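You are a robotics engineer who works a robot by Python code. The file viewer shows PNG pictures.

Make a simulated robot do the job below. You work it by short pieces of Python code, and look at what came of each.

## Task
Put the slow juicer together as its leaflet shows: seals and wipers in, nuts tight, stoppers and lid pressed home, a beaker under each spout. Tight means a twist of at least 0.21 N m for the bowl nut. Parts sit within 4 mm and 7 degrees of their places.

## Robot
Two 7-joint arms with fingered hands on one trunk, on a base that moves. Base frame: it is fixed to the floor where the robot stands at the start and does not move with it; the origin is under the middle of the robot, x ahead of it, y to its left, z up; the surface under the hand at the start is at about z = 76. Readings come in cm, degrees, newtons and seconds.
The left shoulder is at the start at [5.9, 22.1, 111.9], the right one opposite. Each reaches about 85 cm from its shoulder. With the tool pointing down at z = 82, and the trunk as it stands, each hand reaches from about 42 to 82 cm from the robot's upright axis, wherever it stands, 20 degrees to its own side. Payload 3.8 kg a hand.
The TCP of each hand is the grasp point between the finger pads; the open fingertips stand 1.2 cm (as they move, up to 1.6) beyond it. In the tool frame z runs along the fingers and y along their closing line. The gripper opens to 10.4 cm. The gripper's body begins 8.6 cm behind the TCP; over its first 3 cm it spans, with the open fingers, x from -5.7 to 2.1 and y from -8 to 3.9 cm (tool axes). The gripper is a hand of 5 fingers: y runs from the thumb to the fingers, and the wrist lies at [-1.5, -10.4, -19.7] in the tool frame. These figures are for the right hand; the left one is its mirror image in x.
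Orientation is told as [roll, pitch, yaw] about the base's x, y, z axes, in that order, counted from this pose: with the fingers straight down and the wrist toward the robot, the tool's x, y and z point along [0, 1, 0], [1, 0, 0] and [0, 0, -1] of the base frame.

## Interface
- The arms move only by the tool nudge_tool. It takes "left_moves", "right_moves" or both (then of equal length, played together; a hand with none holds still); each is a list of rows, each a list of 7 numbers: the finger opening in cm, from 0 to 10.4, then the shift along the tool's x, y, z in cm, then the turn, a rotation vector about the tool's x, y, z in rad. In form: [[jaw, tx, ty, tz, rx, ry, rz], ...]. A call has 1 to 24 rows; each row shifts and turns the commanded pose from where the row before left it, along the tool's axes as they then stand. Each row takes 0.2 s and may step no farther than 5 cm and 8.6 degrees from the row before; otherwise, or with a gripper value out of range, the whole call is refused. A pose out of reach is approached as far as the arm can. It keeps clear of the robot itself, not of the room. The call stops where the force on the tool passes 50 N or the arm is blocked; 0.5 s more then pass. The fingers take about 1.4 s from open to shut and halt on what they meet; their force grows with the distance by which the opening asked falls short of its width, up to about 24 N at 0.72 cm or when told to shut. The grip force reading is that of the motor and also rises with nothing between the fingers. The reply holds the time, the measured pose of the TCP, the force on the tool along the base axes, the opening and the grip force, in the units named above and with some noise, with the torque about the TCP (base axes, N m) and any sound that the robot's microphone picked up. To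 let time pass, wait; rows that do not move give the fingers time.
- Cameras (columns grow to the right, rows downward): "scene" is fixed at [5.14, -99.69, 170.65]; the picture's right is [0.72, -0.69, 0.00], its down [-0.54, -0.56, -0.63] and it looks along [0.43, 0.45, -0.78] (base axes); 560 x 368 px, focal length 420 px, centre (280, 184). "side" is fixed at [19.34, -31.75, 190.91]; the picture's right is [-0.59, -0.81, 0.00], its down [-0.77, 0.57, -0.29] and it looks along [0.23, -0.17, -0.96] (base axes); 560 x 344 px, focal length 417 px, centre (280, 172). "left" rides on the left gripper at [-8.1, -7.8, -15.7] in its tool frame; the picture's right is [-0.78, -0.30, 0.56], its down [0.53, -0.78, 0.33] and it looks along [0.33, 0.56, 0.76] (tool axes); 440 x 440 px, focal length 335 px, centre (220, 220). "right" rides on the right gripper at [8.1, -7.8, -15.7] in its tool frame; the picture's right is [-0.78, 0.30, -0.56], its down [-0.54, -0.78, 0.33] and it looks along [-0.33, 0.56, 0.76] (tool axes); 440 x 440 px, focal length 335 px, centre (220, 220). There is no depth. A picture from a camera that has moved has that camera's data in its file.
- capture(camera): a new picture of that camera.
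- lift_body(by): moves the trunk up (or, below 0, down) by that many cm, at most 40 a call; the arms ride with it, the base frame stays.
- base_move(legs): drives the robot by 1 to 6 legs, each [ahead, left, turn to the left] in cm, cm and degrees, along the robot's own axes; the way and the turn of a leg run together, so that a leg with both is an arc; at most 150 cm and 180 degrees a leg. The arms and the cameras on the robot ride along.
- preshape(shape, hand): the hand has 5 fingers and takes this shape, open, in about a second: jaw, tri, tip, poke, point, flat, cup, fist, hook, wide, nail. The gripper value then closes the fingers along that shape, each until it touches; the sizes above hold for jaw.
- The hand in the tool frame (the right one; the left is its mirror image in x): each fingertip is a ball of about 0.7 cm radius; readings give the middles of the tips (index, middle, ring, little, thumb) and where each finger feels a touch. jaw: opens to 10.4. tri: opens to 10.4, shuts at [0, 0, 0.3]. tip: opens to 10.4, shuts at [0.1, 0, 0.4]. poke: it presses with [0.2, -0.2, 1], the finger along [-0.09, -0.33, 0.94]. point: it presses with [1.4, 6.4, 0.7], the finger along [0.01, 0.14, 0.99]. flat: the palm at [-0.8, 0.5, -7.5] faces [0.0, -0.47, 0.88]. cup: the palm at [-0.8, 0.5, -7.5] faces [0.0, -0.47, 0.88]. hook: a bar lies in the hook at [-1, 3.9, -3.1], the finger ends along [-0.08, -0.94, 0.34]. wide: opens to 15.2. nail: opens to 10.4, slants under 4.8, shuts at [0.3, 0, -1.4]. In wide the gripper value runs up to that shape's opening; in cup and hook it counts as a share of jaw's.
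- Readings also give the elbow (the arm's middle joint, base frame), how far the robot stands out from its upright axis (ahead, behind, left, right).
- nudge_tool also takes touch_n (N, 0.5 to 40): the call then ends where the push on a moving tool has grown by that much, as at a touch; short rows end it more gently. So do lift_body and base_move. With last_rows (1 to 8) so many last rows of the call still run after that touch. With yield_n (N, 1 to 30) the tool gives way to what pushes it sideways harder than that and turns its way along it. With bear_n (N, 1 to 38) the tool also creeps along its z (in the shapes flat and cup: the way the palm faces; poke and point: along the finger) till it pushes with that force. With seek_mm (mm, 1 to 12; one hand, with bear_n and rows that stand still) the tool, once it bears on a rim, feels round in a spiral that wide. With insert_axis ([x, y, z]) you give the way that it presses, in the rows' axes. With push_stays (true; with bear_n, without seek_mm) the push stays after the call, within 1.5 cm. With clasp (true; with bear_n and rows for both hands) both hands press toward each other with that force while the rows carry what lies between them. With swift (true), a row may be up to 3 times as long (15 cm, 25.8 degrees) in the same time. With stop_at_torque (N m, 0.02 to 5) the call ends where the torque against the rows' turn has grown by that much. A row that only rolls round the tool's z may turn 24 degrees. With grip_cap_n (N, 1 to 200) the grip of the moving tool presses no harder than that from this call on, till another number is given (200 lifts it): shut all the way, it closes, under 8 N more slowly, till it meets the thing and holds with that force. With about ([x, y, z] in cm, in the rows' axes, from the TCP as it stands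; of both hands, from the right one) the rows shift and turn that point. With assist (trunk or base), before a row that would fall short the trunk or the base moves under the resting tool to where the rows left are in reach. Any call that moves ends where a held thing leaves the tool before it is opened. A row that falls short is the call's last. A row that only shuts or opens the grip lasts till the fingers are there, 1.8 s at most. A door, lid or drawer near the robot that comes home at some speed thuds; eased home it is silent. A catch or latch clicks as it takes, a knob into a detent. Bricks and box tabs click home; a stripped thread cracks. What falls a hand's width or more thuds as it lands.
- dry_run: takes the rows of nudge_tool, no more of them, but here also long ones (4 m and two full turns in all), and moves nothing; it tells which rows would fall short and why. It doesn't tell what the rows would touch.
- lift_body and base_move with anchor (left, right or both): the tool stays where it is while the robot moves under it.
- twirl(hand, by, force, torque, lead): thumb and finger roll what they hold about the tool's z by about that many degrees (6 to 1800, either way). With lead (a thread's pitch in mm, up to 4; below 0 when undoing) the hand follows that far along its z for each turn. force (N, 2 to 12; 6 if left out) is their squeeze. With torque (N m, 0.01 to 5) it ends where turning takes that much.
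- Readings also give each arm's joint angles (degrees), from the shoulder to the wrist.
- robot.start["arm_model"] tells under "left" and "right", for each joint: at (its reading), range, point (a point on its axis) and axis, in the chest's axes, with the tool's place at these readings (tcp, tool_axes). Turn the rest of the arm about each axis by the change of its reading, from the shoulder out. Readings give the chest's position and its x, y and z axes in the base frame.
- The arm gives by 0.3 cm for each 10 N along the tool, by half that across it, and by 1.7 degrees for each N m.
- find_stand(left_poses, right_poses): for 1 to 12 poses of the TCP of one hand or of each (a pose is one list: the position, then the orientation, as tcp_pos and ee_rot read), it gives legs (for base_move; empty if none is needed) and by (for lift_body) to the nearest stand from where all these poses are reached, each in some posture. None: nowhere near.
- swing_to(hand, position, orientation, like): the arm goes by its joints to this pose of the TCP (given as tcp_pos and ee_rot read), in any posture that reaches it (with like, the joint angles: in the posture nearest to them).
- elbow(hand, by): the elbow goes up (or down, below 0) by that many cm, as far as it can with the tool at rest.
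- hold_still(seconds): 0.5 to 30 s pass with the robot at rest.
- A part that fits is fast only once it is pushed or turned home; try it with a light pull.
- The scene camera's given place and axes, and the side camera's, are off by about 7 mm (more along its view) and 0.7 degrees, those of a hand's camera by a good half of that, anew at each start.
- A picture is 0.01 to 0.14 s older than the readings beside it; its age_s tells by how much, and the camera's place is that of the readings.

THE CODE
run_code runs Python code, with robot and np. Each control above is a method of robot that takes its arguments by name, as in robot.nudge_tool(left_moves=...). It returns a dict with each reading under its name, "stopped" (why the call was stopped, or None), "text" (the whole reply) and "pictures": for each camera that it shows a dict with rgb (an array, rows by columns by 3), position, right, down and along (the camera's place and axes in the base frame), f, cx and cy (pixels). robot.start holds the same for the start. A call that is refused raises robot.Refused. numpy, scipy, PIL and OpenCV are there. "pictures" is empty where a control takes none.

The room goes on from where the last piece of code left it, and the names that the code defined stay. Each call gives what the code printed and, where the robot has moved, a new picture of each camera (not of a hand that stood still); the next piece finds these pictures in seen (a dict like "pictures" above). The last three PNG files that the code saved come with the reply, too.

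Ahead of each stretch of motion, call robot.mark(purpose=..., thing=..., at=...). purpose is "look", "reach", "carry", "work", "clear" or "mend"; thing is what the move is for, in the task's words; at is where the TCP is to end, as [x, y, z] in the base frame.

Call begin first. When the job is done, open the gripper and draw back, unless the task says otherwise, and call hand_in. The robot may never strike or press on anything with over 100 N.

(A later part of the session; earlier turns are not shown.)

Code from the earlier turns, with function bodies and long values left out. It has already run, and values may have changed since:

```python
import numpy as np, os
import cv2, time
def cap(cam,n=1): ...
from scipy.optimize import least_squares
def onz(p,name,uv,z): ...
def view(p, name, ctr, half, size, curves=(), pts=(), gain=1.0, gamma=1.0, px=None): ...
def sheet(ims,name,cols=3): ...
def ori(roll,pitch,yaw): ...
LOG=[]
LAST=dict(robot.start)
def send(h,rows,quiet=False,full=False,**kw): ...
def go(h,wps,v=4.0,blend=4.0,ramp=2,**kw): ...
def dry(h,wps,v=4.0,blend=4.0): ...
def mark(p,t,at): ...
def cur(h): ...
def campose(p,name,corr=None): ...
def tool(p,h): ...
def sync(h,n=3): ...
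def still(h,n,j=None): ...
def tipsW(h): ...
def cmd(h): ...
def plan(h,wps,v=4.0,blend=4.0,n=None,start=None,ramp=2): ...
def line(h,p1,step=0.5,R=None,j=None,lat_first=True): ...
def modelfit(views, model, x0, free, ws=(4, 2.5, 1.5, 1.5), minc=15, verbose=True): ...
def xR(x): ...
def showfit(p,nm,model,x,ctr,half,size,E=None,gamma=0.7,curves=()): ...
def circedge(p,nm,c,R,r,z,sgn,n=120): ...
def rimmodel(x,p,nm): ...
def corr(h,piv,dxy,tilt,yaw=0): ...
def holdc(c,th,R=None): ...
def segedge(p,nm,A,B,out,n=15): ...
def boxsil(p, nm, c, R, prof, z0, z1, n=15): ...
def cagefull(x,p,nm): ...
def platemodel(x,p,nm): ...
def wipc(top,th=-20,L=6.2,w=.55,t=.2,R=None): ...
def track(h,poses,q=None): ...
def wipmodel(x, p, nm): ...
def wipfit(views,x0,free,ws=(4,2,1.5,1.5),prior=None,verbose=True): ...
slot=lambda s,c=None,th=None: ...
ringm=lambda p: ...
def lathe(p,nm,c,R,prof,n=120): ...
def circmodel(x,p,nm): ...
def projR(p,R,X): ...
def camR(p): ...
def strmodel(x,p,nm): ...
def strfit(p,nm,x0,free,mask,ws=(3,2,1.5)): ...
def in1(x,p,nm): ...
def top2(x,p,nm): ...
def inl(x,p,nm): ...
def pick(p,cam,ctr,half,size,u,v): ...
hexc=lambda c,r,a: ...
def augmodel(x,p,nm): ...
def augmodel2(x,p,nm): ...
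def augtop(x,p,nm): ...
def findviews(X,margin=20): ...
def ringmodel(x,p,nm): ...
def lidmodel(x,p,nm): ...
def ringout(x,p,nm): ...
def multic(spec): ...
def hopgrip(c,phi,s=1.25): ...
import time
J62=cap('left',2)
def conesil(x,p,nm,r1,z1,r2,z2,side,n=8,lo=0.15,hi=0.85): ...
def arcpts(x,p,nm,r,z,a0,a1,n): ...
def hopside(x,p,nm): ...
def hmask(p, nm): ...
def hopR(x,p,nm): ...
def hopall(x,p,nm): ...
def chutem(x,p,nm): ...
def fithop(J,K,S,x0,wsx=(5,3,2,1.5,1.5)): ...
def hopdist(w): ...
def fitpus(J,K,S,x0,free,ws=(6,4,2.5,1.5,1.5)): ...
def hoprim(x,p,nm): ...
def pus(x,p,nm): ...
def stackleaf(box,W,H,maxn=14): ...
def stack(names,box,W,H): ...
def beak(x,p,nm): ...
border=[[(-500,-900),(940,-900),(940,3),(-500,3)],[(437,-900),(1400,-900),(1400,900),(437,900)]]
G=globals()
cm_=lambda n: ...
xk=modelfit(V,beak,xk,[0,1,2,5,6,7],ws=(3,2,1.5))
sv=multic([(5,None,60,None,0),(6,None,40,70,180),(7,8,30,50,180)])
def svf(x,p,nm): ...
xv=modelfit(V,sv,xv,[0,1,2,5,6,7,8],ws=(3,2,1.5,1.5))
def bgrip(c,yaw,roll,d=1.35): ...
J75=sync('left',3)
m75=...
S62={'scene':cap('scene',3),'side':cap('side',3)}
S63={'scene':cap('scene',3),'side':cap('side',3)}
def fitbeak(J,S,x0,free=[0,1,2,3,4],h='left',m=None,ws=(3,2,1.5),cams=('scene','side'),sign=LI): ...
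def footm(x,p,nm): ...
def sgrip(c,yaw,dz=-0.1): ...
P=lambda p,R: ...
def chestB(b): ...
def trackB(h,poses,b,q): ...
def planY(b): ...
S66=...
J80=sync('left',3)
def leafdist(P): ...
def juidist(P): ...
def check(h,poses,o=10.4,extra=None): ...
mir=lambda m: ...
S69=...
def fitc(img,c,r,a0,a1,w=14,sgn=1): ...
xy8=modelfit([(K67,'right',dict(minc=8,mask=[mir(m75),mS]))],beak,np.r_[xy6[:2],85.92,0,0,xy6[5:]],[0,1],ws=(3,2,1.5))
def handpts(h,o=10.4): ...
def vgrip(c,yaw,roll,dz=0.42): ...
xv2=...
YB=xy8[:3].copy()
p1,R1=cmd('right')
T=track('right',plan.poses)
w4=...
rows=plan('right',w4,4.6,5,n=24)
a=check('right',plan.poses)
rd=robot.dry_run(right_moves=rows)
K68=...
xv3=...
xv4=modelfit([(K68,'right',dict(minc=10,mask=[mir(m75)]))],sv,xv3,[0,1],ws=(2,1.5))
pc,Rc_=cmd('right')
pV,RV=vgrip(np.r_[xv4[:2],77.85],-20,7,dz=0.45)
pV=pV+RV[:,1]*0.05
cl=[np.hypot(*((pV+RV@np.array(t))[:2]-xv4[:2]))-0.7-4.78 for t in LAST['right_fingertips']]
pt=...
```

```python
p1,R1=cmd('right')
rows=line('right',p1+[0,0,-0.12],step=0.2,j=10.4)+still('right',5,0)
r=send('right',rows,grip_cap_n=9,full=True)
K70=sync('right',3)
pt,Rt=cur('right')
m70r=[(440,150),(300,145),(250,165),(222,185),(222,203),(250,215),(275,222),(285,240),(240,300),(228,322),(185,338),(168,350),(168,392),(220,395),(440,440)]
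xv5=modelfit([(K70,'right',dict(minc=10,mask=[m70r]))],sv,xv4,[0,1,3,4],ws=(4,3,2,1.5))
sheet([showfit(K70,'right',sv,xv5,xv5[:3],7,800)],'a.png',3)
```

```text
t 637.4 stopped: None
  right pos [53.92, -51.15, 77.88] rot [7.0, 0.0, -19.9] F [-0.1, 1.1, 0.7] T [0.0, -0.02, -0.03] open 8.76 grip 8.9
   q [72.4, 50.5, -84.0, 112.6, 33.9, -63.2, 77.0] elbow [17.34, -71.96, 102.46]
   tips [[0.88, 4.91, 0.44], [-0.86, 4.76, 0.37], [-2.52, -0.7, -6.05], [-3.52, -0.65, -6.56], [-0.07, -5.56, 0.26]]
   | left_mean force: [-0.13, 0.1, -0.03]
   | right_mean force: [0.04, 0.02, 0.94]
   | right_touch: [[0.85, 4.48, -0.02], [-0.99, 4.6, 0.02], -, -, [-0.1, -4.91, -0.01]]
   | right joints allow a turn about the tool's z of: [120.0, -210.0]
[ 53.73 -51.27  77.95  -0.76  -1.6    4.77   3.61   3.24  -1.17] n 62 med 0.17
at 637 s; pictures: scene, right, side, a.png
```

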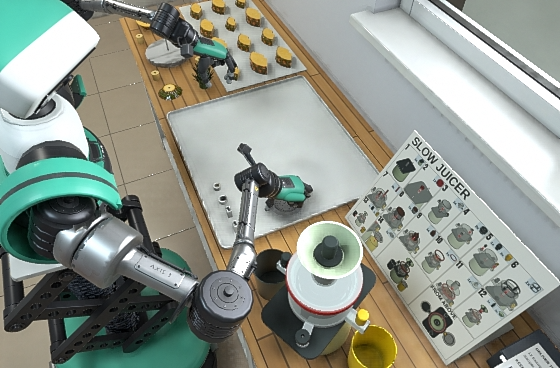

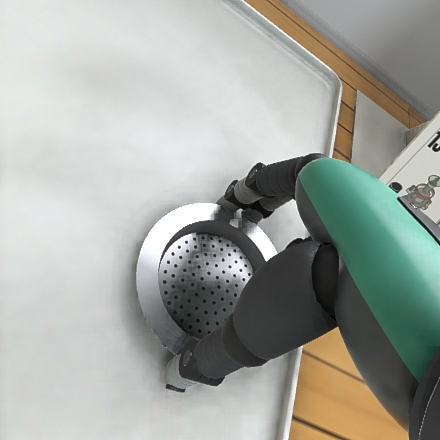

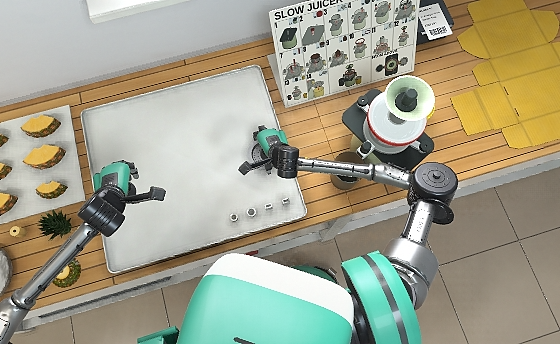

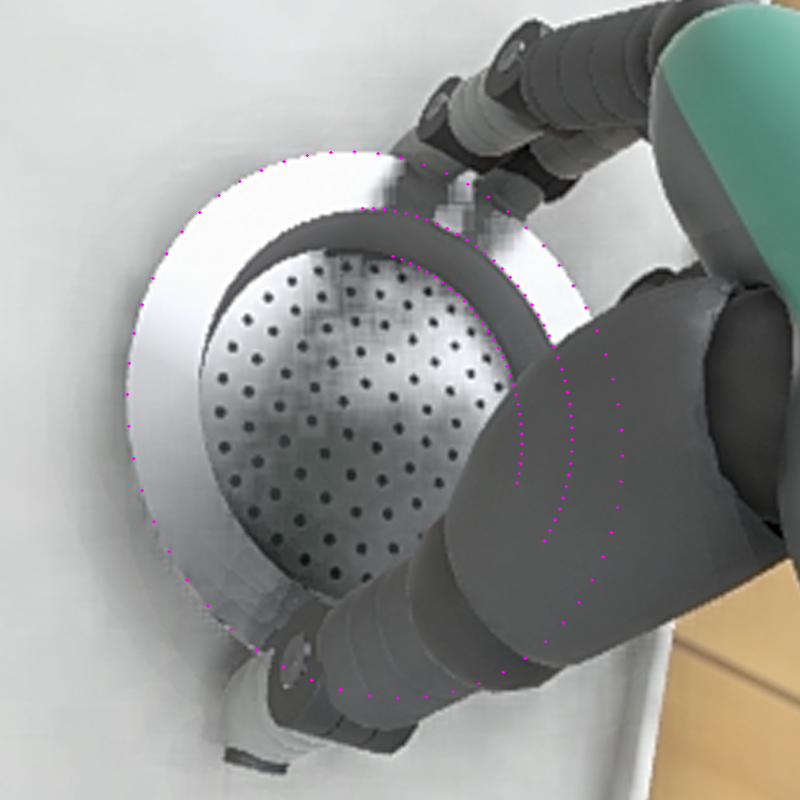

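```python
pt,Rt=cur('right'); inV0=(Rt.T@(xv5[:3]-pt),Rt.T@xR(xv5))
mark('carry','sieve',np.r_[YB[:2],86.1])
p1,R1=cmd('right')
r=go('right',[(p1+[0,0,2.5],R1,0)],v=0.8,full=True)
K71=sync('right',3); S73={'scene':cap('scene',3),'side':cap('side',3)}
pt,Rt=cur('right'); c1=pt+Rt@inV0[0]
xv6=modelfit([(K71,'right',dict(minc=10,mask=[m70r]))],sv,np.r_[c1,xv5[3:]],[0,1,2,3,4],ws=(4,3,2,1.5))
print(inV0[0],Rt.T@(xv6[:3]-pt))
o=[view(K,'right',None,0,600,px=(205,285,95)) if False else cv2.resize(K['rgb'][190:380,115:305],(600,600),interpolation=cv2.INTER_CUBIC) for K in (K70,K71)]
sheet(o+[showfit(S73['scene'],'scene',sv,xv6,xv6[:3]+[0,0,1],9,600)],'a.png',3)
```

```text
t 638.9 stopped: stopped in row 6 (right hand): the held thing left the tool; the commanded pose is now the measured one
  right pos [53.96, -51.36, 79.67] rot [7.0, 0.0, -19.9] F [-0.1, -0.3, 0.1] T [-0.01, -0.03, 0.0] open 5.73 grip 0.0
   q [73.7, 51.2, -82.5, 114.0, 36.2, -65.0, 75.7] elbow [17.7, -72.16, 103.17]
   tips [[0.88, 3.23, 0.38], [-0.88, 3.33, 0.38], [-2.5, -0.69, -5.65], [-3.61, -0.77, -6.21], [0.0, -3.91, 0.28]]
   | right joints allow a turn about the tool's z of: [120.0, -210.0]
   | stopped in row 6 (right hand): the held thing left the tool; the commanded pose is now the measured one
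[ 53.66 -51.47  79.9    0.58  -1.12   4.77   3.61   3.24  -1.17] n 22 med 0.39
[-0.07 -0.16 -0.12] [-0.16 -0.18 -0.24]
at 641 s; pictures: scene, right, side, a.png
```

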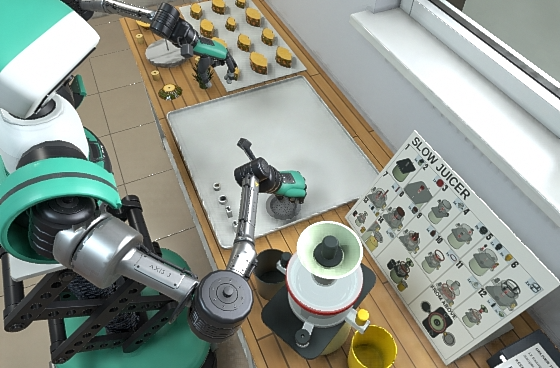

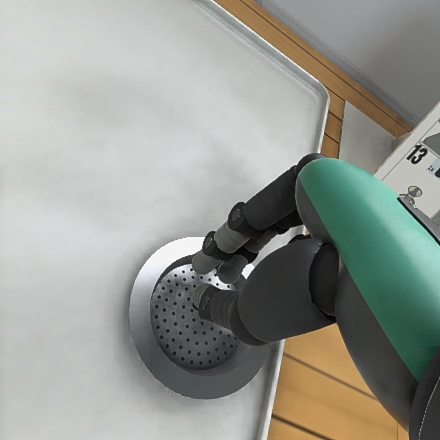

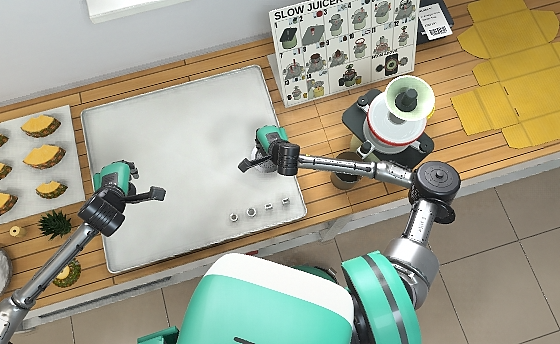

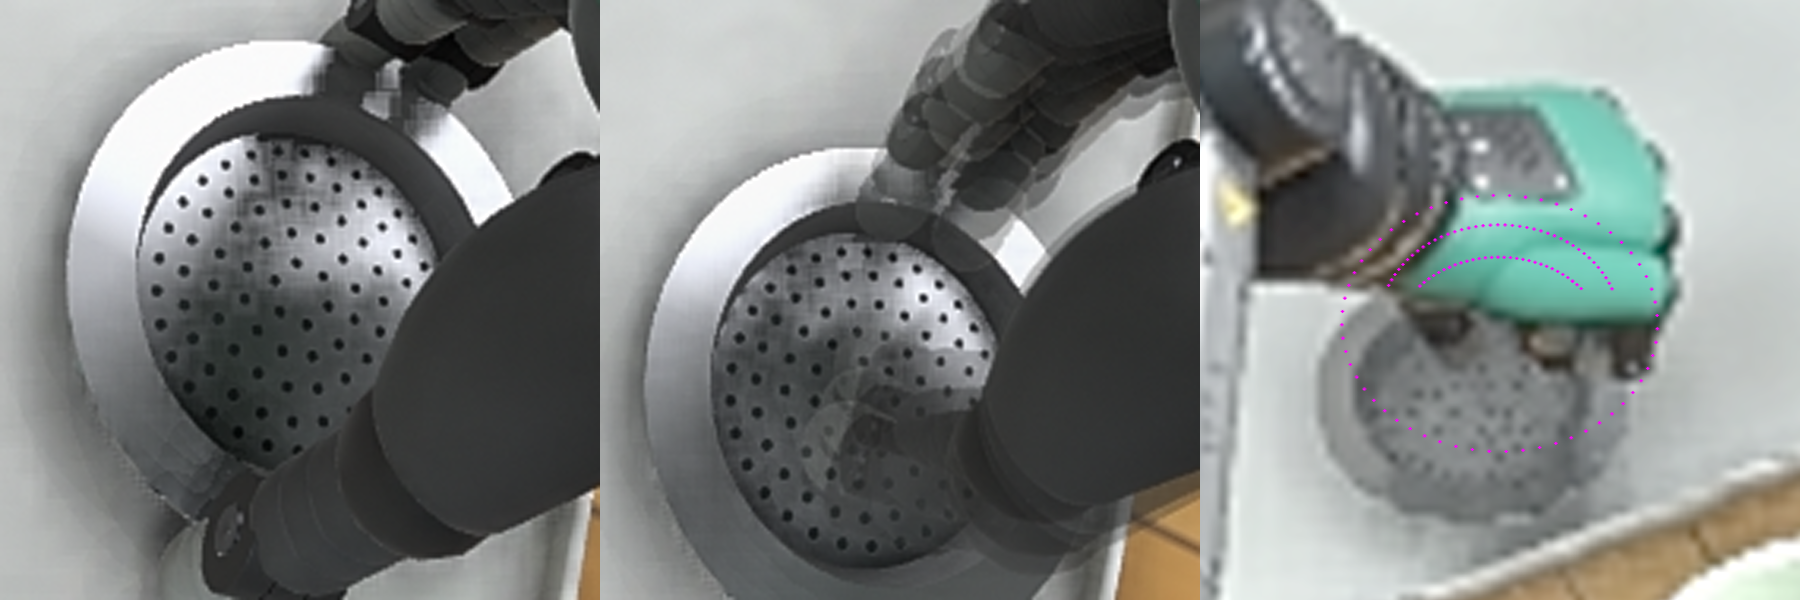

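```python
K72=sync('right',3); S74={'scene':cap('scene',3),'side':cap('side',3)}
r=robot.capture(camera='right'); print(r['text'][:900])
ims=[]
def zoomc(p,cx,cy,h,size=640):
    s=size/(2*h); M=np.array([[s,0,(0.5-(cx-h))*s-0.5],[0,s,(0.5-(cy-h))*s-0.5]])
    im=cv2.warpAffine(p['rgb'],M,(size,size),flags=cv2.INTER_CUBIC); return np.ascontiguousarray((255*(im/255.)**0.6).astype(np.uint8))
ims=[zoomc(K70,260,200,50),zoomc(K70,205,355,50),zoomc(K72,235,275,80)]
ims+=[view(S62['scene'],'scene',xk[:3]+[0,0,2],9,640,gamma=.6),view(S63['scene'],'scene',np.array([36,-59.5,89.]),9,640,gamma=.6),view(S69['side'],'side',np.array([36.5,-97,106.]),9,640,gamma=.6)]
sheet(ims,'a.png',3)
print([(n,G[n]['rgb'].shape) for n in ('K1','J1') if n in G])
print([(l['t'],l.get('right_shape'),l.get('right_opening'),l.get('left_shape'),l.get('left_opening')) for l in LOG if 'nail' in (l.get('right_shape'),l.get('left_shape'))][:30])
```

```text
taken
[('K1', (440, 440, 3)), ('J1', (440, 440, 3))]
[]
at 641 s; pictures: a.png
```

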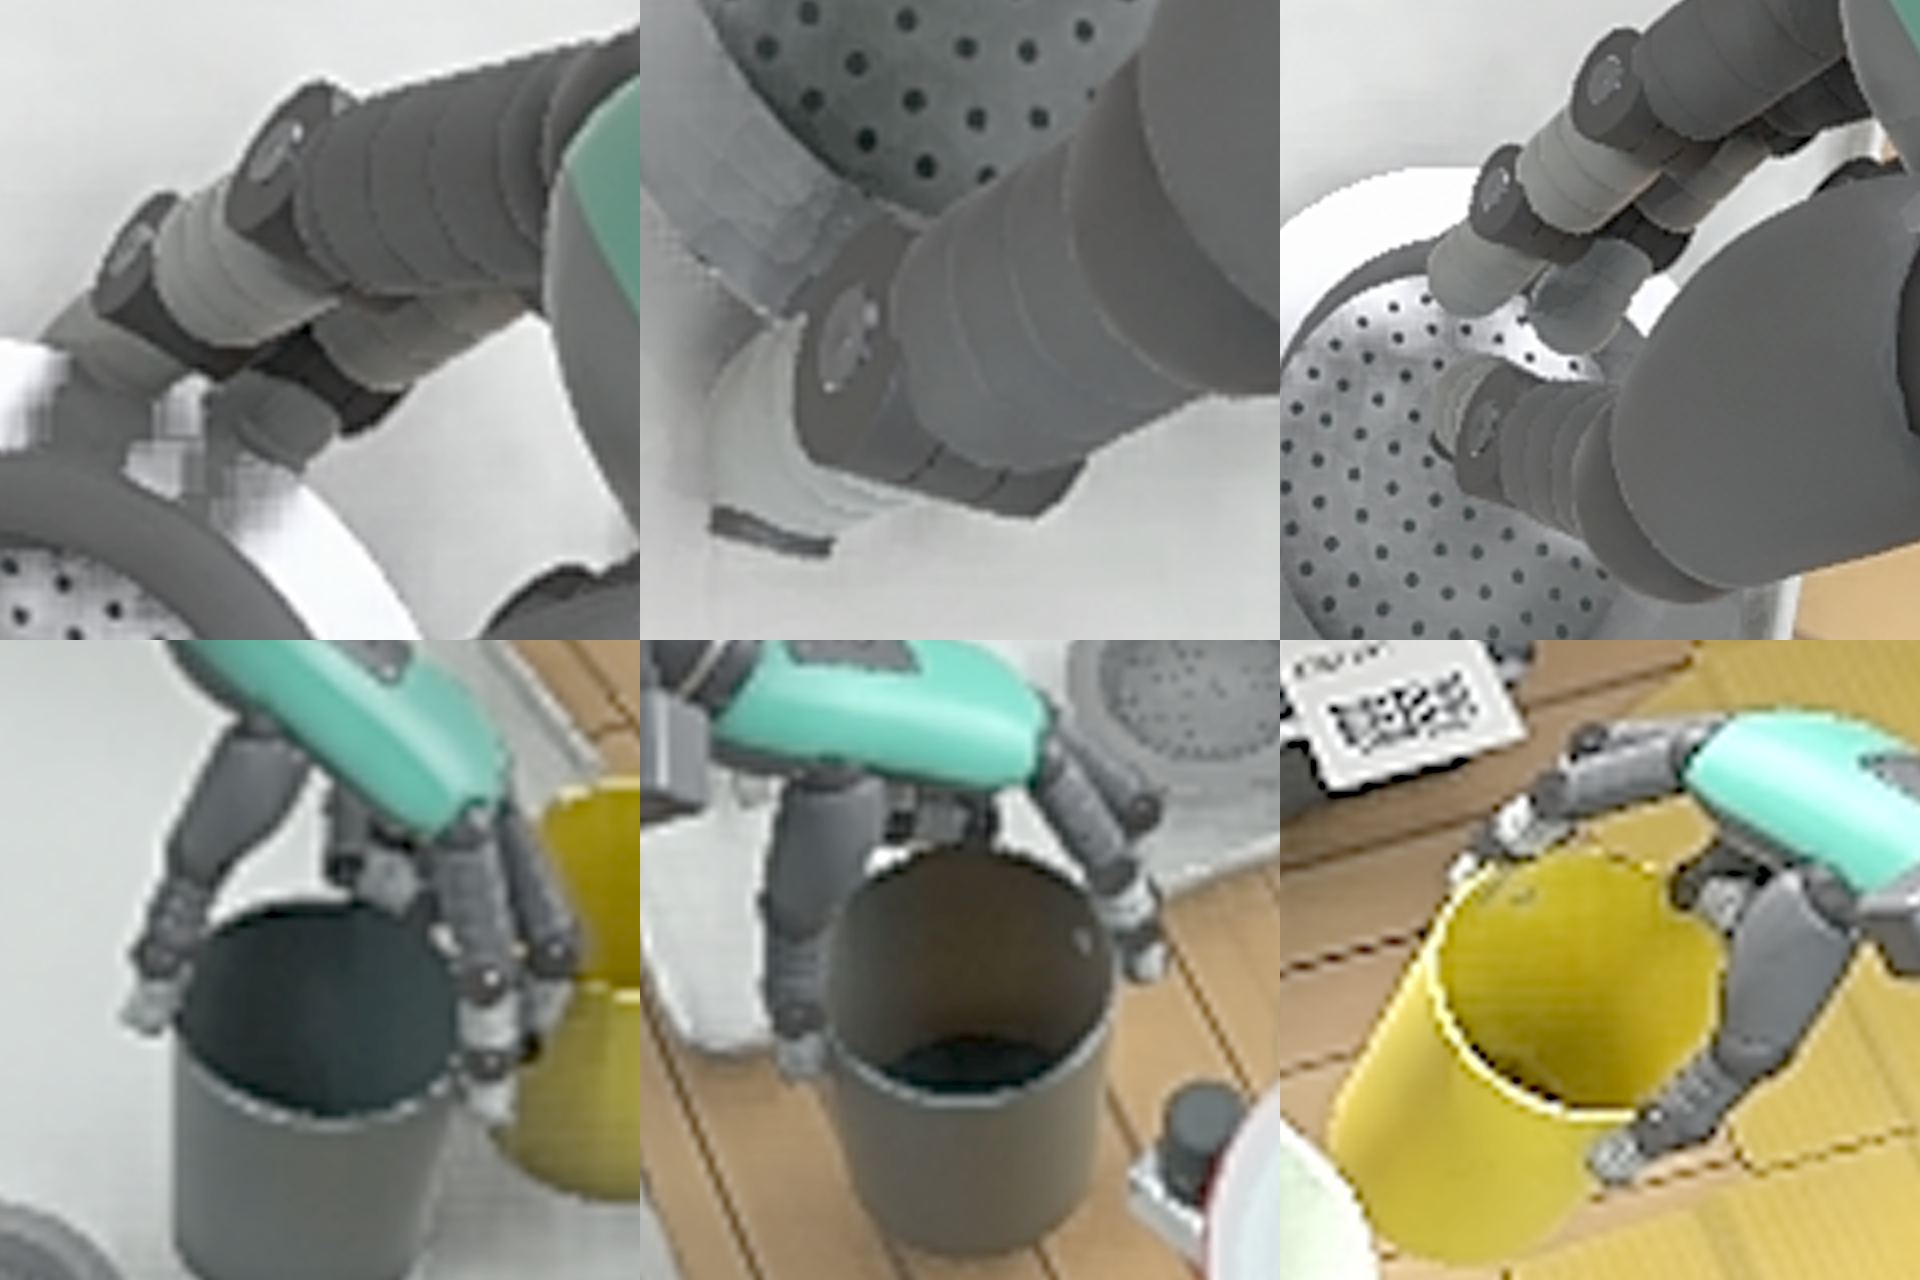

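```python
def intool(p,h,px,xpl):
    pt,Rt=tool(p,h); t,R=campose(p,h); d=R@np.array([(px[0]-p['cx'])/p['f'],(px[1]-p['cy'])/p['f'],1]); o=Rt.T@(t-pt); d=Rt.T@d
    return np.round(o+d*(xpl-o[0])/d[0],2)
for w in (0.7,0.8):
    print('grip  idx DIP',intool(K70,'right',(229.5,188.3),.88+w),'PIP',intool(K70,'right',(253.3,174.2),.88+w+.05),'thumb IP',intool(K70,'right',(187.0,356.6),w+.05))
    print('shut  idx DIP',intool(K72,'right',(208.8,242.5),.88+w),'PIP',intool(K72,'right',(236.3,214.5),.88+w+.05),'thumb IP',intool(K72,'right',(206.8,301.3),w+.05))
m72=[(440,150),(300,145),(235,200),(190,262),(192,300),(205,322),(250,347),(440,440)]
xv7=modelfit([(K72,'right',dict(minc=8,mask=[m72]))],sv,np.r_[53.2,-51.8,77.95,0,0,xv4[5:]],[0,1],ws=(10,6,3,2,1.5))
sheet([showfit(K72,'right',sv,xv7,xv7[:3],7,640),showfit(S74['scene'],'scene',sv,xv7,xv7[:3],8,640),view(J62,'left',np.array([53.8,-48.5,77.3]),3,640,gamma=.6)],'a.png',3)
for l in LOG:
    for h in('left','right'):
        if l.get('stopped') and 'left the tool' in str(l['stopped']) and h in l['stopped']: print(l['t'],l['stopped'][:60],l[h+'_opening'],l[h+'_tcp_pos'])
```

```text
grip  idx DIP [ 1.58  5.43 -0.62] PIP [ 1.63  5.05 -3.23] thumb IP [ 0.75 -4.99 -1.16]
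shut  idx DIP [ 1.58  1.15 -0.66] PIP [ 1.63  2.19 -2.88] thumb IP [ 0.75 -2.19 -1.21]
grip  idx DIP [ 1.68  5.22 -0.85] PIP [ 1.73  4.85 -3.42] thumb IP [ 0.85 -5.03 -1.36]
shut  idx DIP [ 1.68  1.01 -0.89] PIP [ 1.73  2.03 -3.08] thumb IP [ 0.85 -2.27 -1.41]
[ 53.27 -52.22  77.95   0.     0.     4.77   3.61   3.24  -1.17] n 10 med 0.44
310.4 stopped in row 4 (left hand): the held thing left the tool;  0.01 [36.25, -68.05, 94.3]
342.5 stopped in row 2 (left hand): the held thing left the tool;  4.47 [78.48, -41.77, 81.06]
510.4 stopped in row 5 (left hand): the held thing left the tool;  7.72 [53.08, -40.18, 83.27]
638.9 stopped in row 6 (right hand): the held thing left the tool; 3.89 [59.02, -18.55, 96.95]
638.9 stopped in row 6 (right hand): the held thing left the tool; 5.73 [53.96, -51.36, 79.67]
at 641 s; pictures: a.png
```

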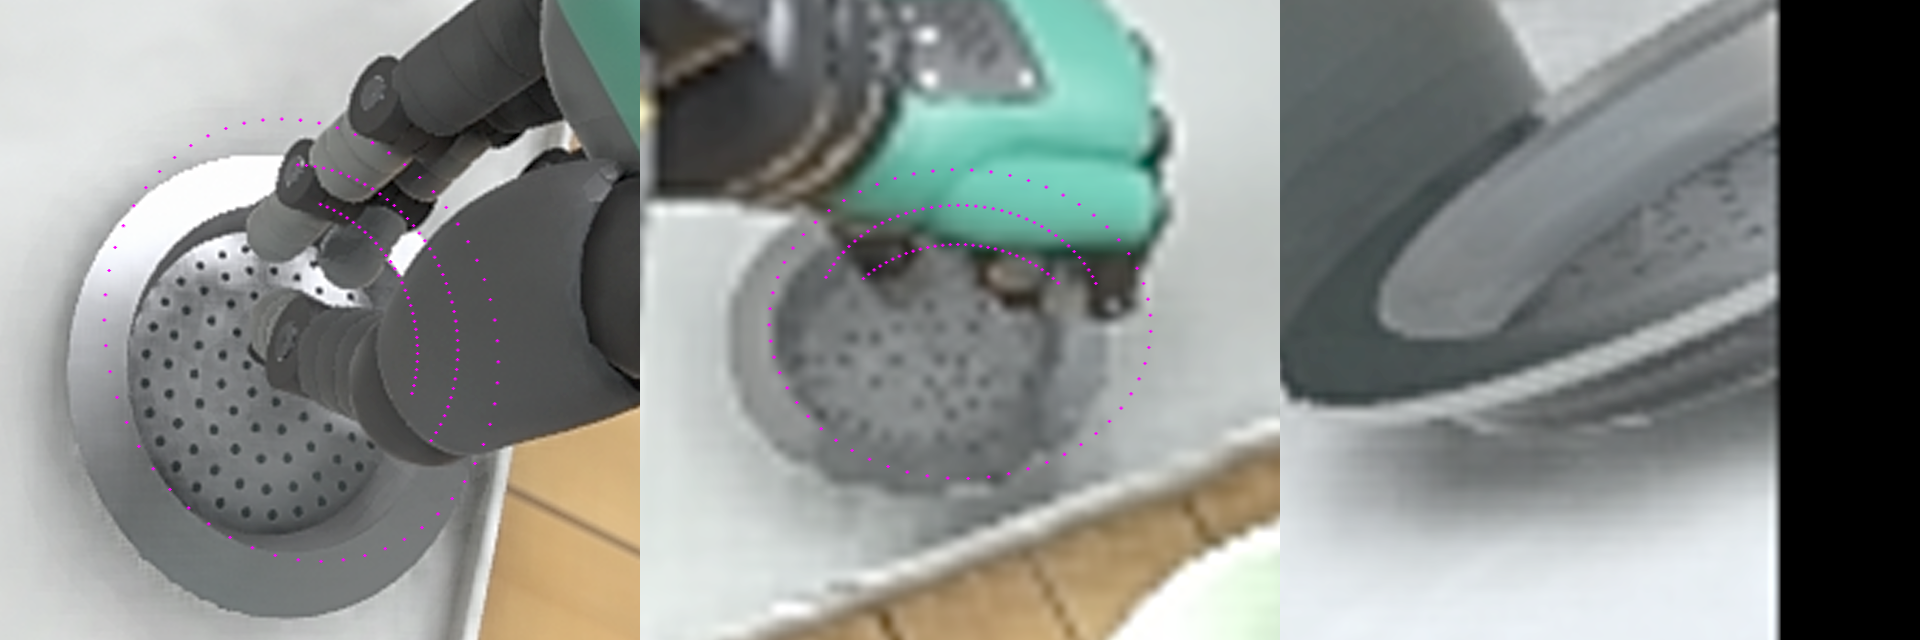

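```python
c0=onz(K72,'right',(203.5,317),77.95); print(c0)
xv7=modelfit([(K72,'right',dict(minc=8,mask=[m72])),(S74['scene'],'scene',dict(minc=6,ws=.5,wt=.5,mask=[[(255,150),(320,150),(320,202),(255,197)]]))],sv,np.r_[c0,0,0,xv4[5:]],[0,1],ws=(6,3,2,1.5))
sheet([showfit(K72,'right',sv,xv7,xv7[:3],7,640),showfit(S74['scene'],'scene',sv,xv7,xv7[:3],8,640)],'a.png',3)
import math
# 2-D section; X points away from the robot, near wall at X<0; convex pieces
PIE=[[(-4.77,-.2),(-3.61,-.2),(-3.61,0),(-4.77,0)],[(-3.81,0),(-3.39,-1.4),(-3.17,-1.4),(-3.61,0)],[(-3.39,-1.4),(3.39,-1.4),(3.39,-1.17),(-3.39,-1.17)]]
def closest(poly,x,z):
    best=(1e9,0,0); inside=True
    for i in range(4):
        ax,az=poly[i]; bx,bz=poly[(i+1)%4]; ex,ez=bx-ax,bz-az; t=max(0,min(1,((x-ax)*ex+(z-az)*ez)/(ex*ex+ez*ez))); qx,qz=ax+t*ex,az+t*ez; d=math.hypot(x-qx,z-qz)
        if d<best[0]: best=(d,qx,qz)
        if ex*(z-az)-ez*(x-ax)<0: inside=False
    return best,inside
def handballs(px,pz,phi,s):
    c,sn=math.cos(phi),math.sin(phi); W=lambda y,z:(px+y*c+z*sn,pz+y*sn-z*c)
    th=[W((-0.8-s)*(1-t)+(-2.23-.6*s)*t,0.3*(1-t)-1.3*t) for t in np.linspace(0,1,9)]
    fi=[W((0.5+s)*(1-t)+(1.08+.95*s)*t,0.38*(1-t)-.78*t) for t in np.linspace(0,1,4)]
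    return th,[(a-0.12,b) for a,b in fi]
def sim(traj,mu,N=7,W=0.2,s0=1.3,rt=0.74,steps=5000):
    X,Z,T=0,0,0; s=s0; st={}; out=[]; prev=None; vx=vz=vt=0
    for k in range(steps):
        px,pz,phi=traj(k/steps); th,fi=handballs(px,pz,phi,s); c,sn=math.cos(T),math.sin(T)
        Fx,Fz,M=0,-W,W*0.6*sn*-1*-1*0; sq=0; ns={}
        for nm,B,r,kk in (('t',th,rt,40),('f',fi,0.68,50)):
            for j,poly in enumerate(PIE):
                b=None
                for i,(bx,bz) in enumerate(B):
                    lx,lz=c*(bx-X)+sn*(bz-Z),-sn*(bx-X)+c*(bz-Z); (d,qx,qz),ins=closest(poly,lx,lz)
                    if b is None or d<b[0]: b=(d,qx,qz,lx,lz,i)
                d,qx,qz,lx,lz,i=b
                if d<r and d>1e-6:
                    nx,nz=(qx-lx)/d,(qz-lz)/d; nx,nz=c*nx-sn*nz,sn*nx+c*nz; rx,rz=c*qx-sn*qz,sn*qx+c*qz; fn=kk*(r-d)
                    hb=(B[i][0]-prev[nm][i][0],B[i][1]-prev[nm][i][1]) if prev else (0,0)
                    rel=(hb[0]-vx+vt*rz)*-nz+(hb[1]-vz-vt*rx)*nx
                    ft=max(-mu*fn,min(mu*fn,st.get((nm,j),0)+kk*rel)); ns[(nm,j)]=ft
                    fx,fz=fn*nx-ft*nz,fn*nz+ft*nx; Fx+=fx;Fz+=fz;M+=rx*fz-rz*fx
                    sq+=(1 if nm=='t' else -1)*(fx*math.cos(phi)+fz*math.sin(phi))/2
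        for j,(qx,qz) in enumerate(((-3.39,-1.4),(3.39,-1.4),(4.77,-.2))):
            rx,rz=c*qx-sn*qz,sn*qx+c*qz; pen=-1.45-(Z+rz)
            if pen>0:
                fn=20*pen; ft=max(-.4*fn,min(.4*fn,st.get(j,0)-20*(vx-vt*rz))); ns[j]=ft; Fx+=ft;Fz+=fn;M+=rx*fn-rz*ft
        st=ns; prev={'t':th,'f':fi}
        vx=0.9*vx+Fx*0.002; vz=0.9*vz+Fz*0.002; vt=0.9*vt+M*0.002/9
        X+=vx;Z+=vz;T+=vt; s=max(-0.1,s-max(-.002,min(.002,(N-sq)*0.0006)))
        if k%(steps//10)==steps//10-1:
            bx,bz=th[0]; fx_,fz_=fi[0]
            out.append((round(math.degrees(T)),round(math.degrees(phi-T)),round(s,2),(round(-(c*(bx-X)+sn*(bz-Z)),2),round(-sn*(bx-X)+c*(bz-Z),2)),(round(-(c*(fx_-X)+sn*(fz_-Z)),2),round(-sn*(fx_-X)+c*(fz_-Z),2))))
    return out
def mk(phi0,phi1,zth=-0.62,s0=0.9):
    p0=math.radians(phi0); pz=zth-((-0.8-s0)*math.sin(p0)-0.3*math.cos(p0)); px=-4.2-0.3*math.sin(p0)
    def tr(t):
        dn=-min(1,t/0.08)*0.45*math.sin(p0)
        a=max(0,min(1,(t-.25)/.5)); return px,pz+dn+3*a,math.radians(phi0+(phi1-phi0)*a)
    return tr
t0=time.time()
for mu in (0.3,1.0):
    for ph in (10,20,30):
        o=sim(mk(ph,35),mu,s0=0.9); print(mu,ph,o[1],o[4],o[-1])
print(time.time()-t0)
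```

```text
[ 51.84 -51.27  77.95]
[ 52.07 -51.32  77.95   0.     0.     4.77   3.61   3.24  -1.17] n 42 med 0.24
0.3 10 (0, 10, np.float64(0.56), (np.float64(5.23), np.float64(-0.55)), (np.float64(2.96), np.float64(-0.21))) (-8, 31, np.float64(0.09), (np.float64(4.09), np.float64(-1.16)), (np.float64(2.9), np.float64(-0.49))) (5, 30, np.float64(0.09), (np.float64(4.09), np.float64(-1.17)), (np.float64(2.9), np.float64(-0.49)))
0.3 20 (1, 19, np.float64(0.57), (np.float64(5.29), np.float64(-0.45)), (np.float64(3.07), np.float64(0.27))) (0, 27, -0.1, (np.float64(5.15), np.float64(1.05)), (np.float64(4.26), np.float64(1.49))) (0, 35, -0.1, (np.float64(5.07), np.float64(2.5)), (np.float64(4.24), np.float64(3.06)))
0.3 30 (20, 10, -0.1, (np.float64(5.31), np.float64(0.51)), (np.float64(4.33), np.float64(0.67))) (0, 32, -0.1, (np.float64(5.69), np.float64(1.19)), (np.float64(4.84), np.float64(1.71))) (0, 35, -0.1, (np.float64(5.66), np.float64(2.67)), (np.float64(4.83), np.float64(3.24)))
1.0 10 (0, 10, np.float64(0.57), (np.float64(5.26), np.float64(-0.52)), (np.float64(2.96), np.float64(-0.19))) (-13, 36, np.float64(0.19), (np.float64(4.27), np.float64(-0.96)), (np.float64(2.98), np.float64(-0.07))) (-2, 37, np.float64(0.14), (np.float64(4.16), np.float64(-1.0)), (np.float64(2.98), np.float64(-0.12)))
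1.0 20 (2, 18, np.float64(0.57), (np.float64(5.32), np.float64(-0.39)), (np.float64(3.1), np.float64(0.31))) (14, 13, np.float64(0.57), (np.float64(5.33), np.float64(-0.28)), (np.float64(3.04), np.float64(0.23))) (31, 4, np.float64(0.57), (np.float64(5.33), np.float64(-0.1)), (np.float64(2.99), np.float64(0.05)))
1.0 30 (1, 29, np.float64(0.46), (np.float64(5.31), np.float64(-0.42)), (np.float64(3.46), np.float64(0.59))) (-10, 43, np.float64(0.21), (np.float64(5.28), np.float64(-0.49)), (np.float64(4.08), np.float64(0.6))) (-22, 57, np.float64(0.11), (np.float64(5.15), np.float64(-0.62)), (np.float64(4.36), np.float64(0.58)))
8.473326444625854
at 641 s; pictures: a.png
```

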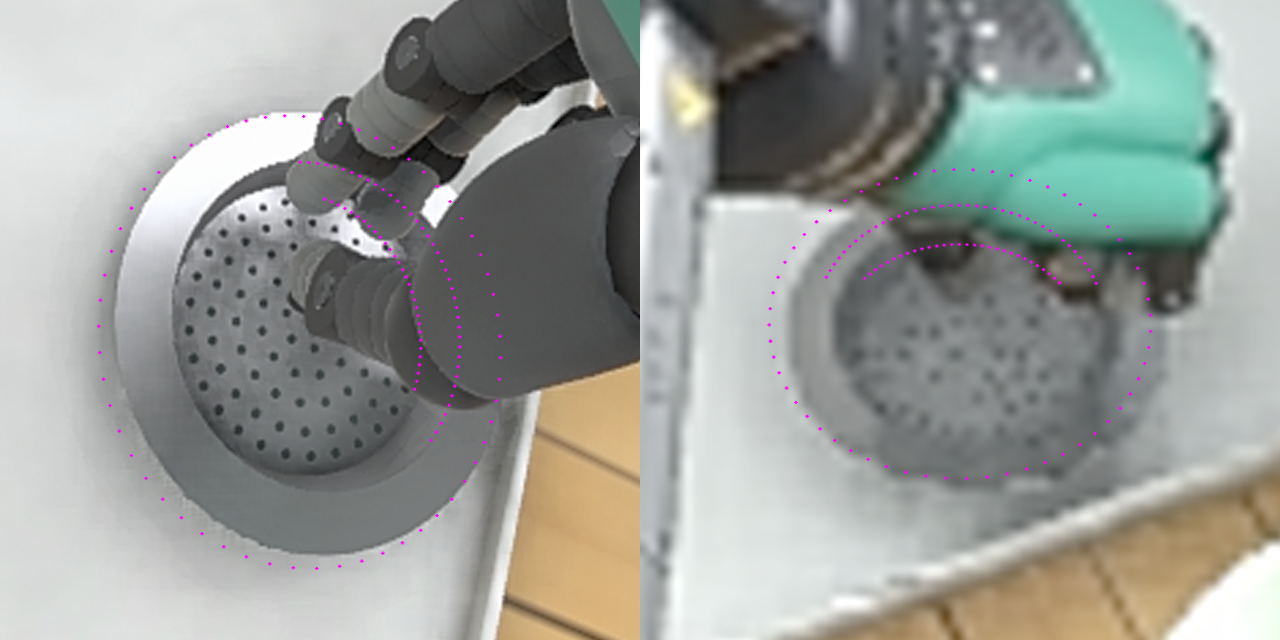

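```python
def mk2(phi0,zth,lift=4,s0=0.9,phi1=None):
    p0=math.radians(phi0); pz=zth-((-0.8-0.55)*math.sin(p0)-0.3*math.cos(p0)); px=-4.2-0.3*math.sin(p0)+0.1
    def tr(t):
        a=max(0,min(1,(t-.25)/.6)); return px,pz,p0 if False else p0
    def tr(t):
        a=max(0,min(1,(t-.25)/.6)); return px,pz+lift*a,p0 if phi1 is None else math.radians(phi0+(phi1-phi0)*a)
    return tr
fm=lambda o:'tilt %d ang %d s %.2f th(%.2f,%.2f) fi(%.2f,%.2f)'%(o[0],o[1],o[2],*o[3],*o[4])
for ph,zt in ((4,-0.55),(4,-0.4),(8,-0.65),(8,-0.5),(8,-0.35),(12,-0.65),(12,-0.45)):
    for mu in (0.15,0.4,1.0):
        o=sim(mk2(ph,zt),mu,steps=4000); print(ph,zt,mu,'|',fm(o[1]),'|',fm(o[-1]))
pts=[(128.5,318),(133,350),(150,378),(180,395),(215,398),(245,385),(262,362),(140,272),(160,248),(190,237)]
P=np.array([onz(K72,'right',q,77.95)[:2] for q in pts]); f=least_squares(lambda y:np.hypot(*(P-y[:2]).T)-y[2],[52,-51.5,4.8]); print(f.x,np.round(f.fun,2))
xv7=modelfit([(K72,'right',dict(minc=8,mask=[m72])),(S74['scene'],'scene',dict(minc=6,ws=.5,wt=.5,mask=[[(255,150),(320,150),(320,202),(255,197)]]))],sv,np.r_[f.x[:2],77.95,0,0,xv4[5:]],[0,1],ws=(4,3,2,1.5))
sheet([showfit(K72,'right',sv,xv7,xv7[:3],7,640),showfit(S74['scene'],'scene',sv,xv7,xv7[:3],8,640)],'a.png',3)
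```

```text
4 -0.55 0.15 | tilt -2 ang 6 s 0.51 th(5.07,-0.69) fi(2.87,-0.54) | tilt -27 ang 31 s 0.10 th(4.10,-1.17) fi(2.88,-0.51)
4 -0.55 0.4 | tilt 0 ang 4 s 0.58 th(5.25,-0.52) fi(2.92,-0.42) | tilt -29 ang 33 s 0.11 th(4.11,-1.13) fi(2.89,-0.44)
4 -0.55 1.0 | tilt 0 ang 4 s 0.59 th(5.28,-0.50) fi(2.92,-0.40) | tilt -35 ang 39 s 0.16 th(4.17,-1.00) fi(2.97,-0.10)
4 -0.4 0.15 | tilt 0 ang 4 s 0.60 th(5.32,-0.35) fi(2.95,-0.25) | tilt -27 ang 31 s 0.10 th(4.10,-1.17) fi(2.88,-0.51)
4 -0.4 0.4 | tilt 0 ang 4 s 0.60 th(5.32,-0.34) fi(2.95,-0.25) | tilt -28 ang 32 s 0.10 th(4.10,-1.14) fi(2.89,-0.47)
4 -0.4 1.0 | tilt 0 ang 4 s 0.60 th(5.32,-0.34) fi(2.95,-0.25) | tilt -5 ang 9 s 0.59 th(5.30,-0.47) fi(2.96,-0.17)
8 -0.65 0.15 | tilt -3 ang 11 s 0.41 th(4.83,-0.87) fi(2.85,-0.57) | tilt -23 ang 31 s 0.10 th(4.09,-1.17) fi(2.88,-0.51)
8 -0.65 0.4 | tilt -1 ang 9 s 0.50 th(5.10,-0.67) fi(2.94,-0.39) | tilt -24 ang 32 s 0.11 th(4.11,-1.13) fi(2.90,-0.44)
8 -0.65 1.0 | tilt 0 ang 8 s 0.56 th(5.23,-0.58) fi(2.94,-0.32) | tilt -33 ang 41 s 0.17 th(4.18,-0.98) fi(2.98,-0.03)
8 -0.5 0.15 | tilt -4 ang 12 s 0.40 th(4.80,-0.90) fi(2.85,-0.56) | tilt -23 ang 31 s 0.10 th(4.09,-1.17) fi(2.88,-0.51)
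8 -0.5 0.4 | tilt 0 ang 8 s 0.58 th(5.30,-0.44) fi(2.96,-0.17) | tilt -24 ang 32 s 0.10 th(4.10,-1.15) fi(2.89,-0.48)
8 -0.5 1.0 | tilt 0 ang 8 s 0.58 th(5.30,-0.43) fi(2.96,-0.17) | tilt -5 ang 13 s 0.57 th(5.25,-0.56) fi(2.97,-0.09)
8 -0.35 0.15 | tilt 0 ang 8 s 0.59 th(5.33,-0.29) fi(2.98,-0.02) | tilt -23 ang 31 s 0.10 th(4.09,-1.17) fi(2.88,-0.51)
8 -0.35 0.4 | tilt 0 ang 8 s 0.59 th(5.33,-0.28) fi(2.98,-0.02) | tilt -3 ang 11 s 0.59 th(5.32,-0.35) fi(2.99,0.03)
8 -0.35 1.0 | tilt 0 ang 8 s 0.59 th(5.33,-0.28) fi(2.98,-0.02) | tilt -3 ang 11 s 0.59 th(5.32,-0.35) fi(2.99,0.03)
12 -0.65 0.15 | tilt -4 ang 16 s 0.29 th(4.54,-1.02) fi(2.83,-0.59) | tilt -19 ang 31 s 0.10 th(4.09,-1.17) fi(2.88,-0.51)
12 -0.65 0.4 | tilt 0 ang 12 s 0.54 th(5.19,-0.60) fi(2.96,-0.18) | tilt -19 ang 31 s 0.10 th(4.10,-1.15) fi(2.89,-0.48)
12 -0.65 1.0 | tilt 0 ang 12 s 0.56 th(5.23,-0.56) fi(2.97,-0.14) | tilt -34 ang 46 s 0.22 th(4.20,-0.92) fi(3.03,0.20)
12 -0.45 0.15 | tilt 0 ang 12 s 0.59 th(5.31,-0.39) fi(2.99,0.04) | tilt -19 ang 31 s 0.10 th(4.09,-1.17) fi(2.88,-0.51)
12 -0.45 0.4 | tilt 0 ang 12 s 0.59 th(5.31,-0.38) fi(3.00,0.05) | tilt -21 ang 33 s 0.12 th(4.11,-1.12) fi(2.90,-0.39)
12 -0.45 1.0 | tilt 0 ang 12 s 0.59 th(5.31,-0.37) fi(3.00,0.05) | tilt -4 ang 16 s 0.58 th(5.28,-0.46) fi(3.01,0.11)
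[ 52.19 -51.45   4.7 ] [-0.07  0.07  0.11 -0.03 -0.05  0.02 -0.02 -0.1   0.01  0.06]
[ 52.27 -51.63  77.95   0.     0.     4.77   3.61   3.24  -1.17] n 76 med 0.21
at 641 s; pictures: a.png
```

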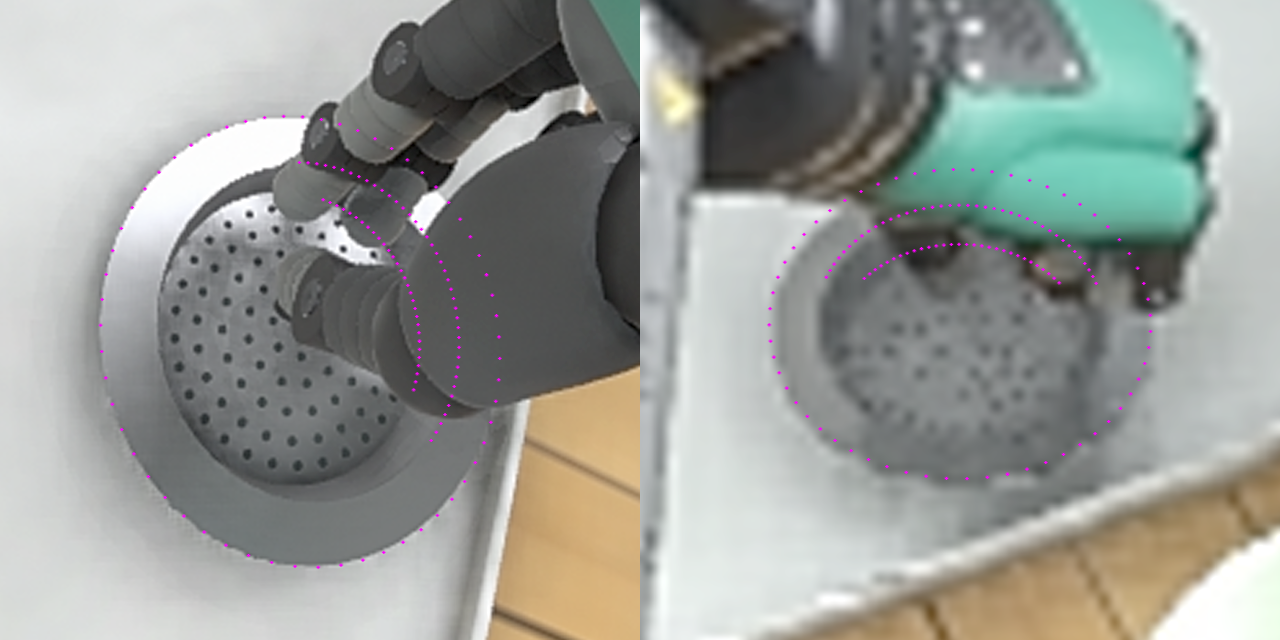

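```python
RS=ori(0,-6,-20); uS=np.array([np.cos(np.radians(-20)),np.sin(np.radians(-20)),0])
pS_=np.r_[xv7[:2],77.84]-uS*4.04; print(pS_)
mark('mend','sieve',pS_)
rows=plan('right',[(pS_+uS*1.5+[0,0,2.6],RS,2.6),(pS_+[0,0,2.0],RS,2.8),(pS_+[0,0,0.9],RS,2.8)],1.0,1.0); print(len(rows))
r=send('right',rows,full=True)
K73=sync('right',3); S75={'scene':cap('scene',3),'side':cap('side',3)}
m73=[(440,150),(300,145),(240,185),(203,235),(203,255),(240,262),(240,290),(195,305),(190,335),(210,352),(260,362),(440,440)]
xv8=modelfit([(K73,'right',dict(minc=8,mask=[m73]))],sv,xv7,[0,1],ws=(4,3,2,1.5))
pt,Rt=cur('right'); pc,Rc_=cmd('right'); print(pt,pc)
print([(round(np.hypot(*(a[:2]-xv8[:2])),2),round(a[2],2)) for a in np.array(tipsW('right'))[[0,1,4]]])
sheet([showfit(K73,'right',sv,xv8,xv8[:3]-uS*1.5,7,800),showfit(S75['scene'],'scene',sv,xv8,xv8[:3],9,800)],'a.png',3)
```

```text
[ 48.47 -50.25  77.84]
10
t 643.6 stopped: None
  right pos [48.66, -50.26, 78.67] rot [0.2, -5.8, -20.0] F [0.5, 0.5, 0.0] T [0.01, -0.02, -0.02] open 2.64 grip 0.1
   q [69.4, 53.8, -86.2, 126.5, 20.3, -75.4, 83.3] elbow [15.49, -72.81, 101.99]
   tips [[0.87, 2.15, 0.42], [-0.94, 2.1, 0.43], [-2.5, -0.69, -5.65], [-3.61, -0.77, -6.21], [0.0, -2.18, 0.31]]
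   | right joints allow a turn about the tool's z of: [90.0, -240.0]
[ 52.11 -51.65  77.95   0.     0.     4.77   3.61   3.24  -1.17] n 43 med 0.26
[ 48.51 -50.25  78.72] [ 48.45 -50.24  78.75]
[(np.float64(1.93), np.float64(78.52)), (np.float64(1.93), np.float64(78.5)), (np.float64(6.0), np.float64(78.19))]
at 644 s; pictures: scene, right, side, a.png
```

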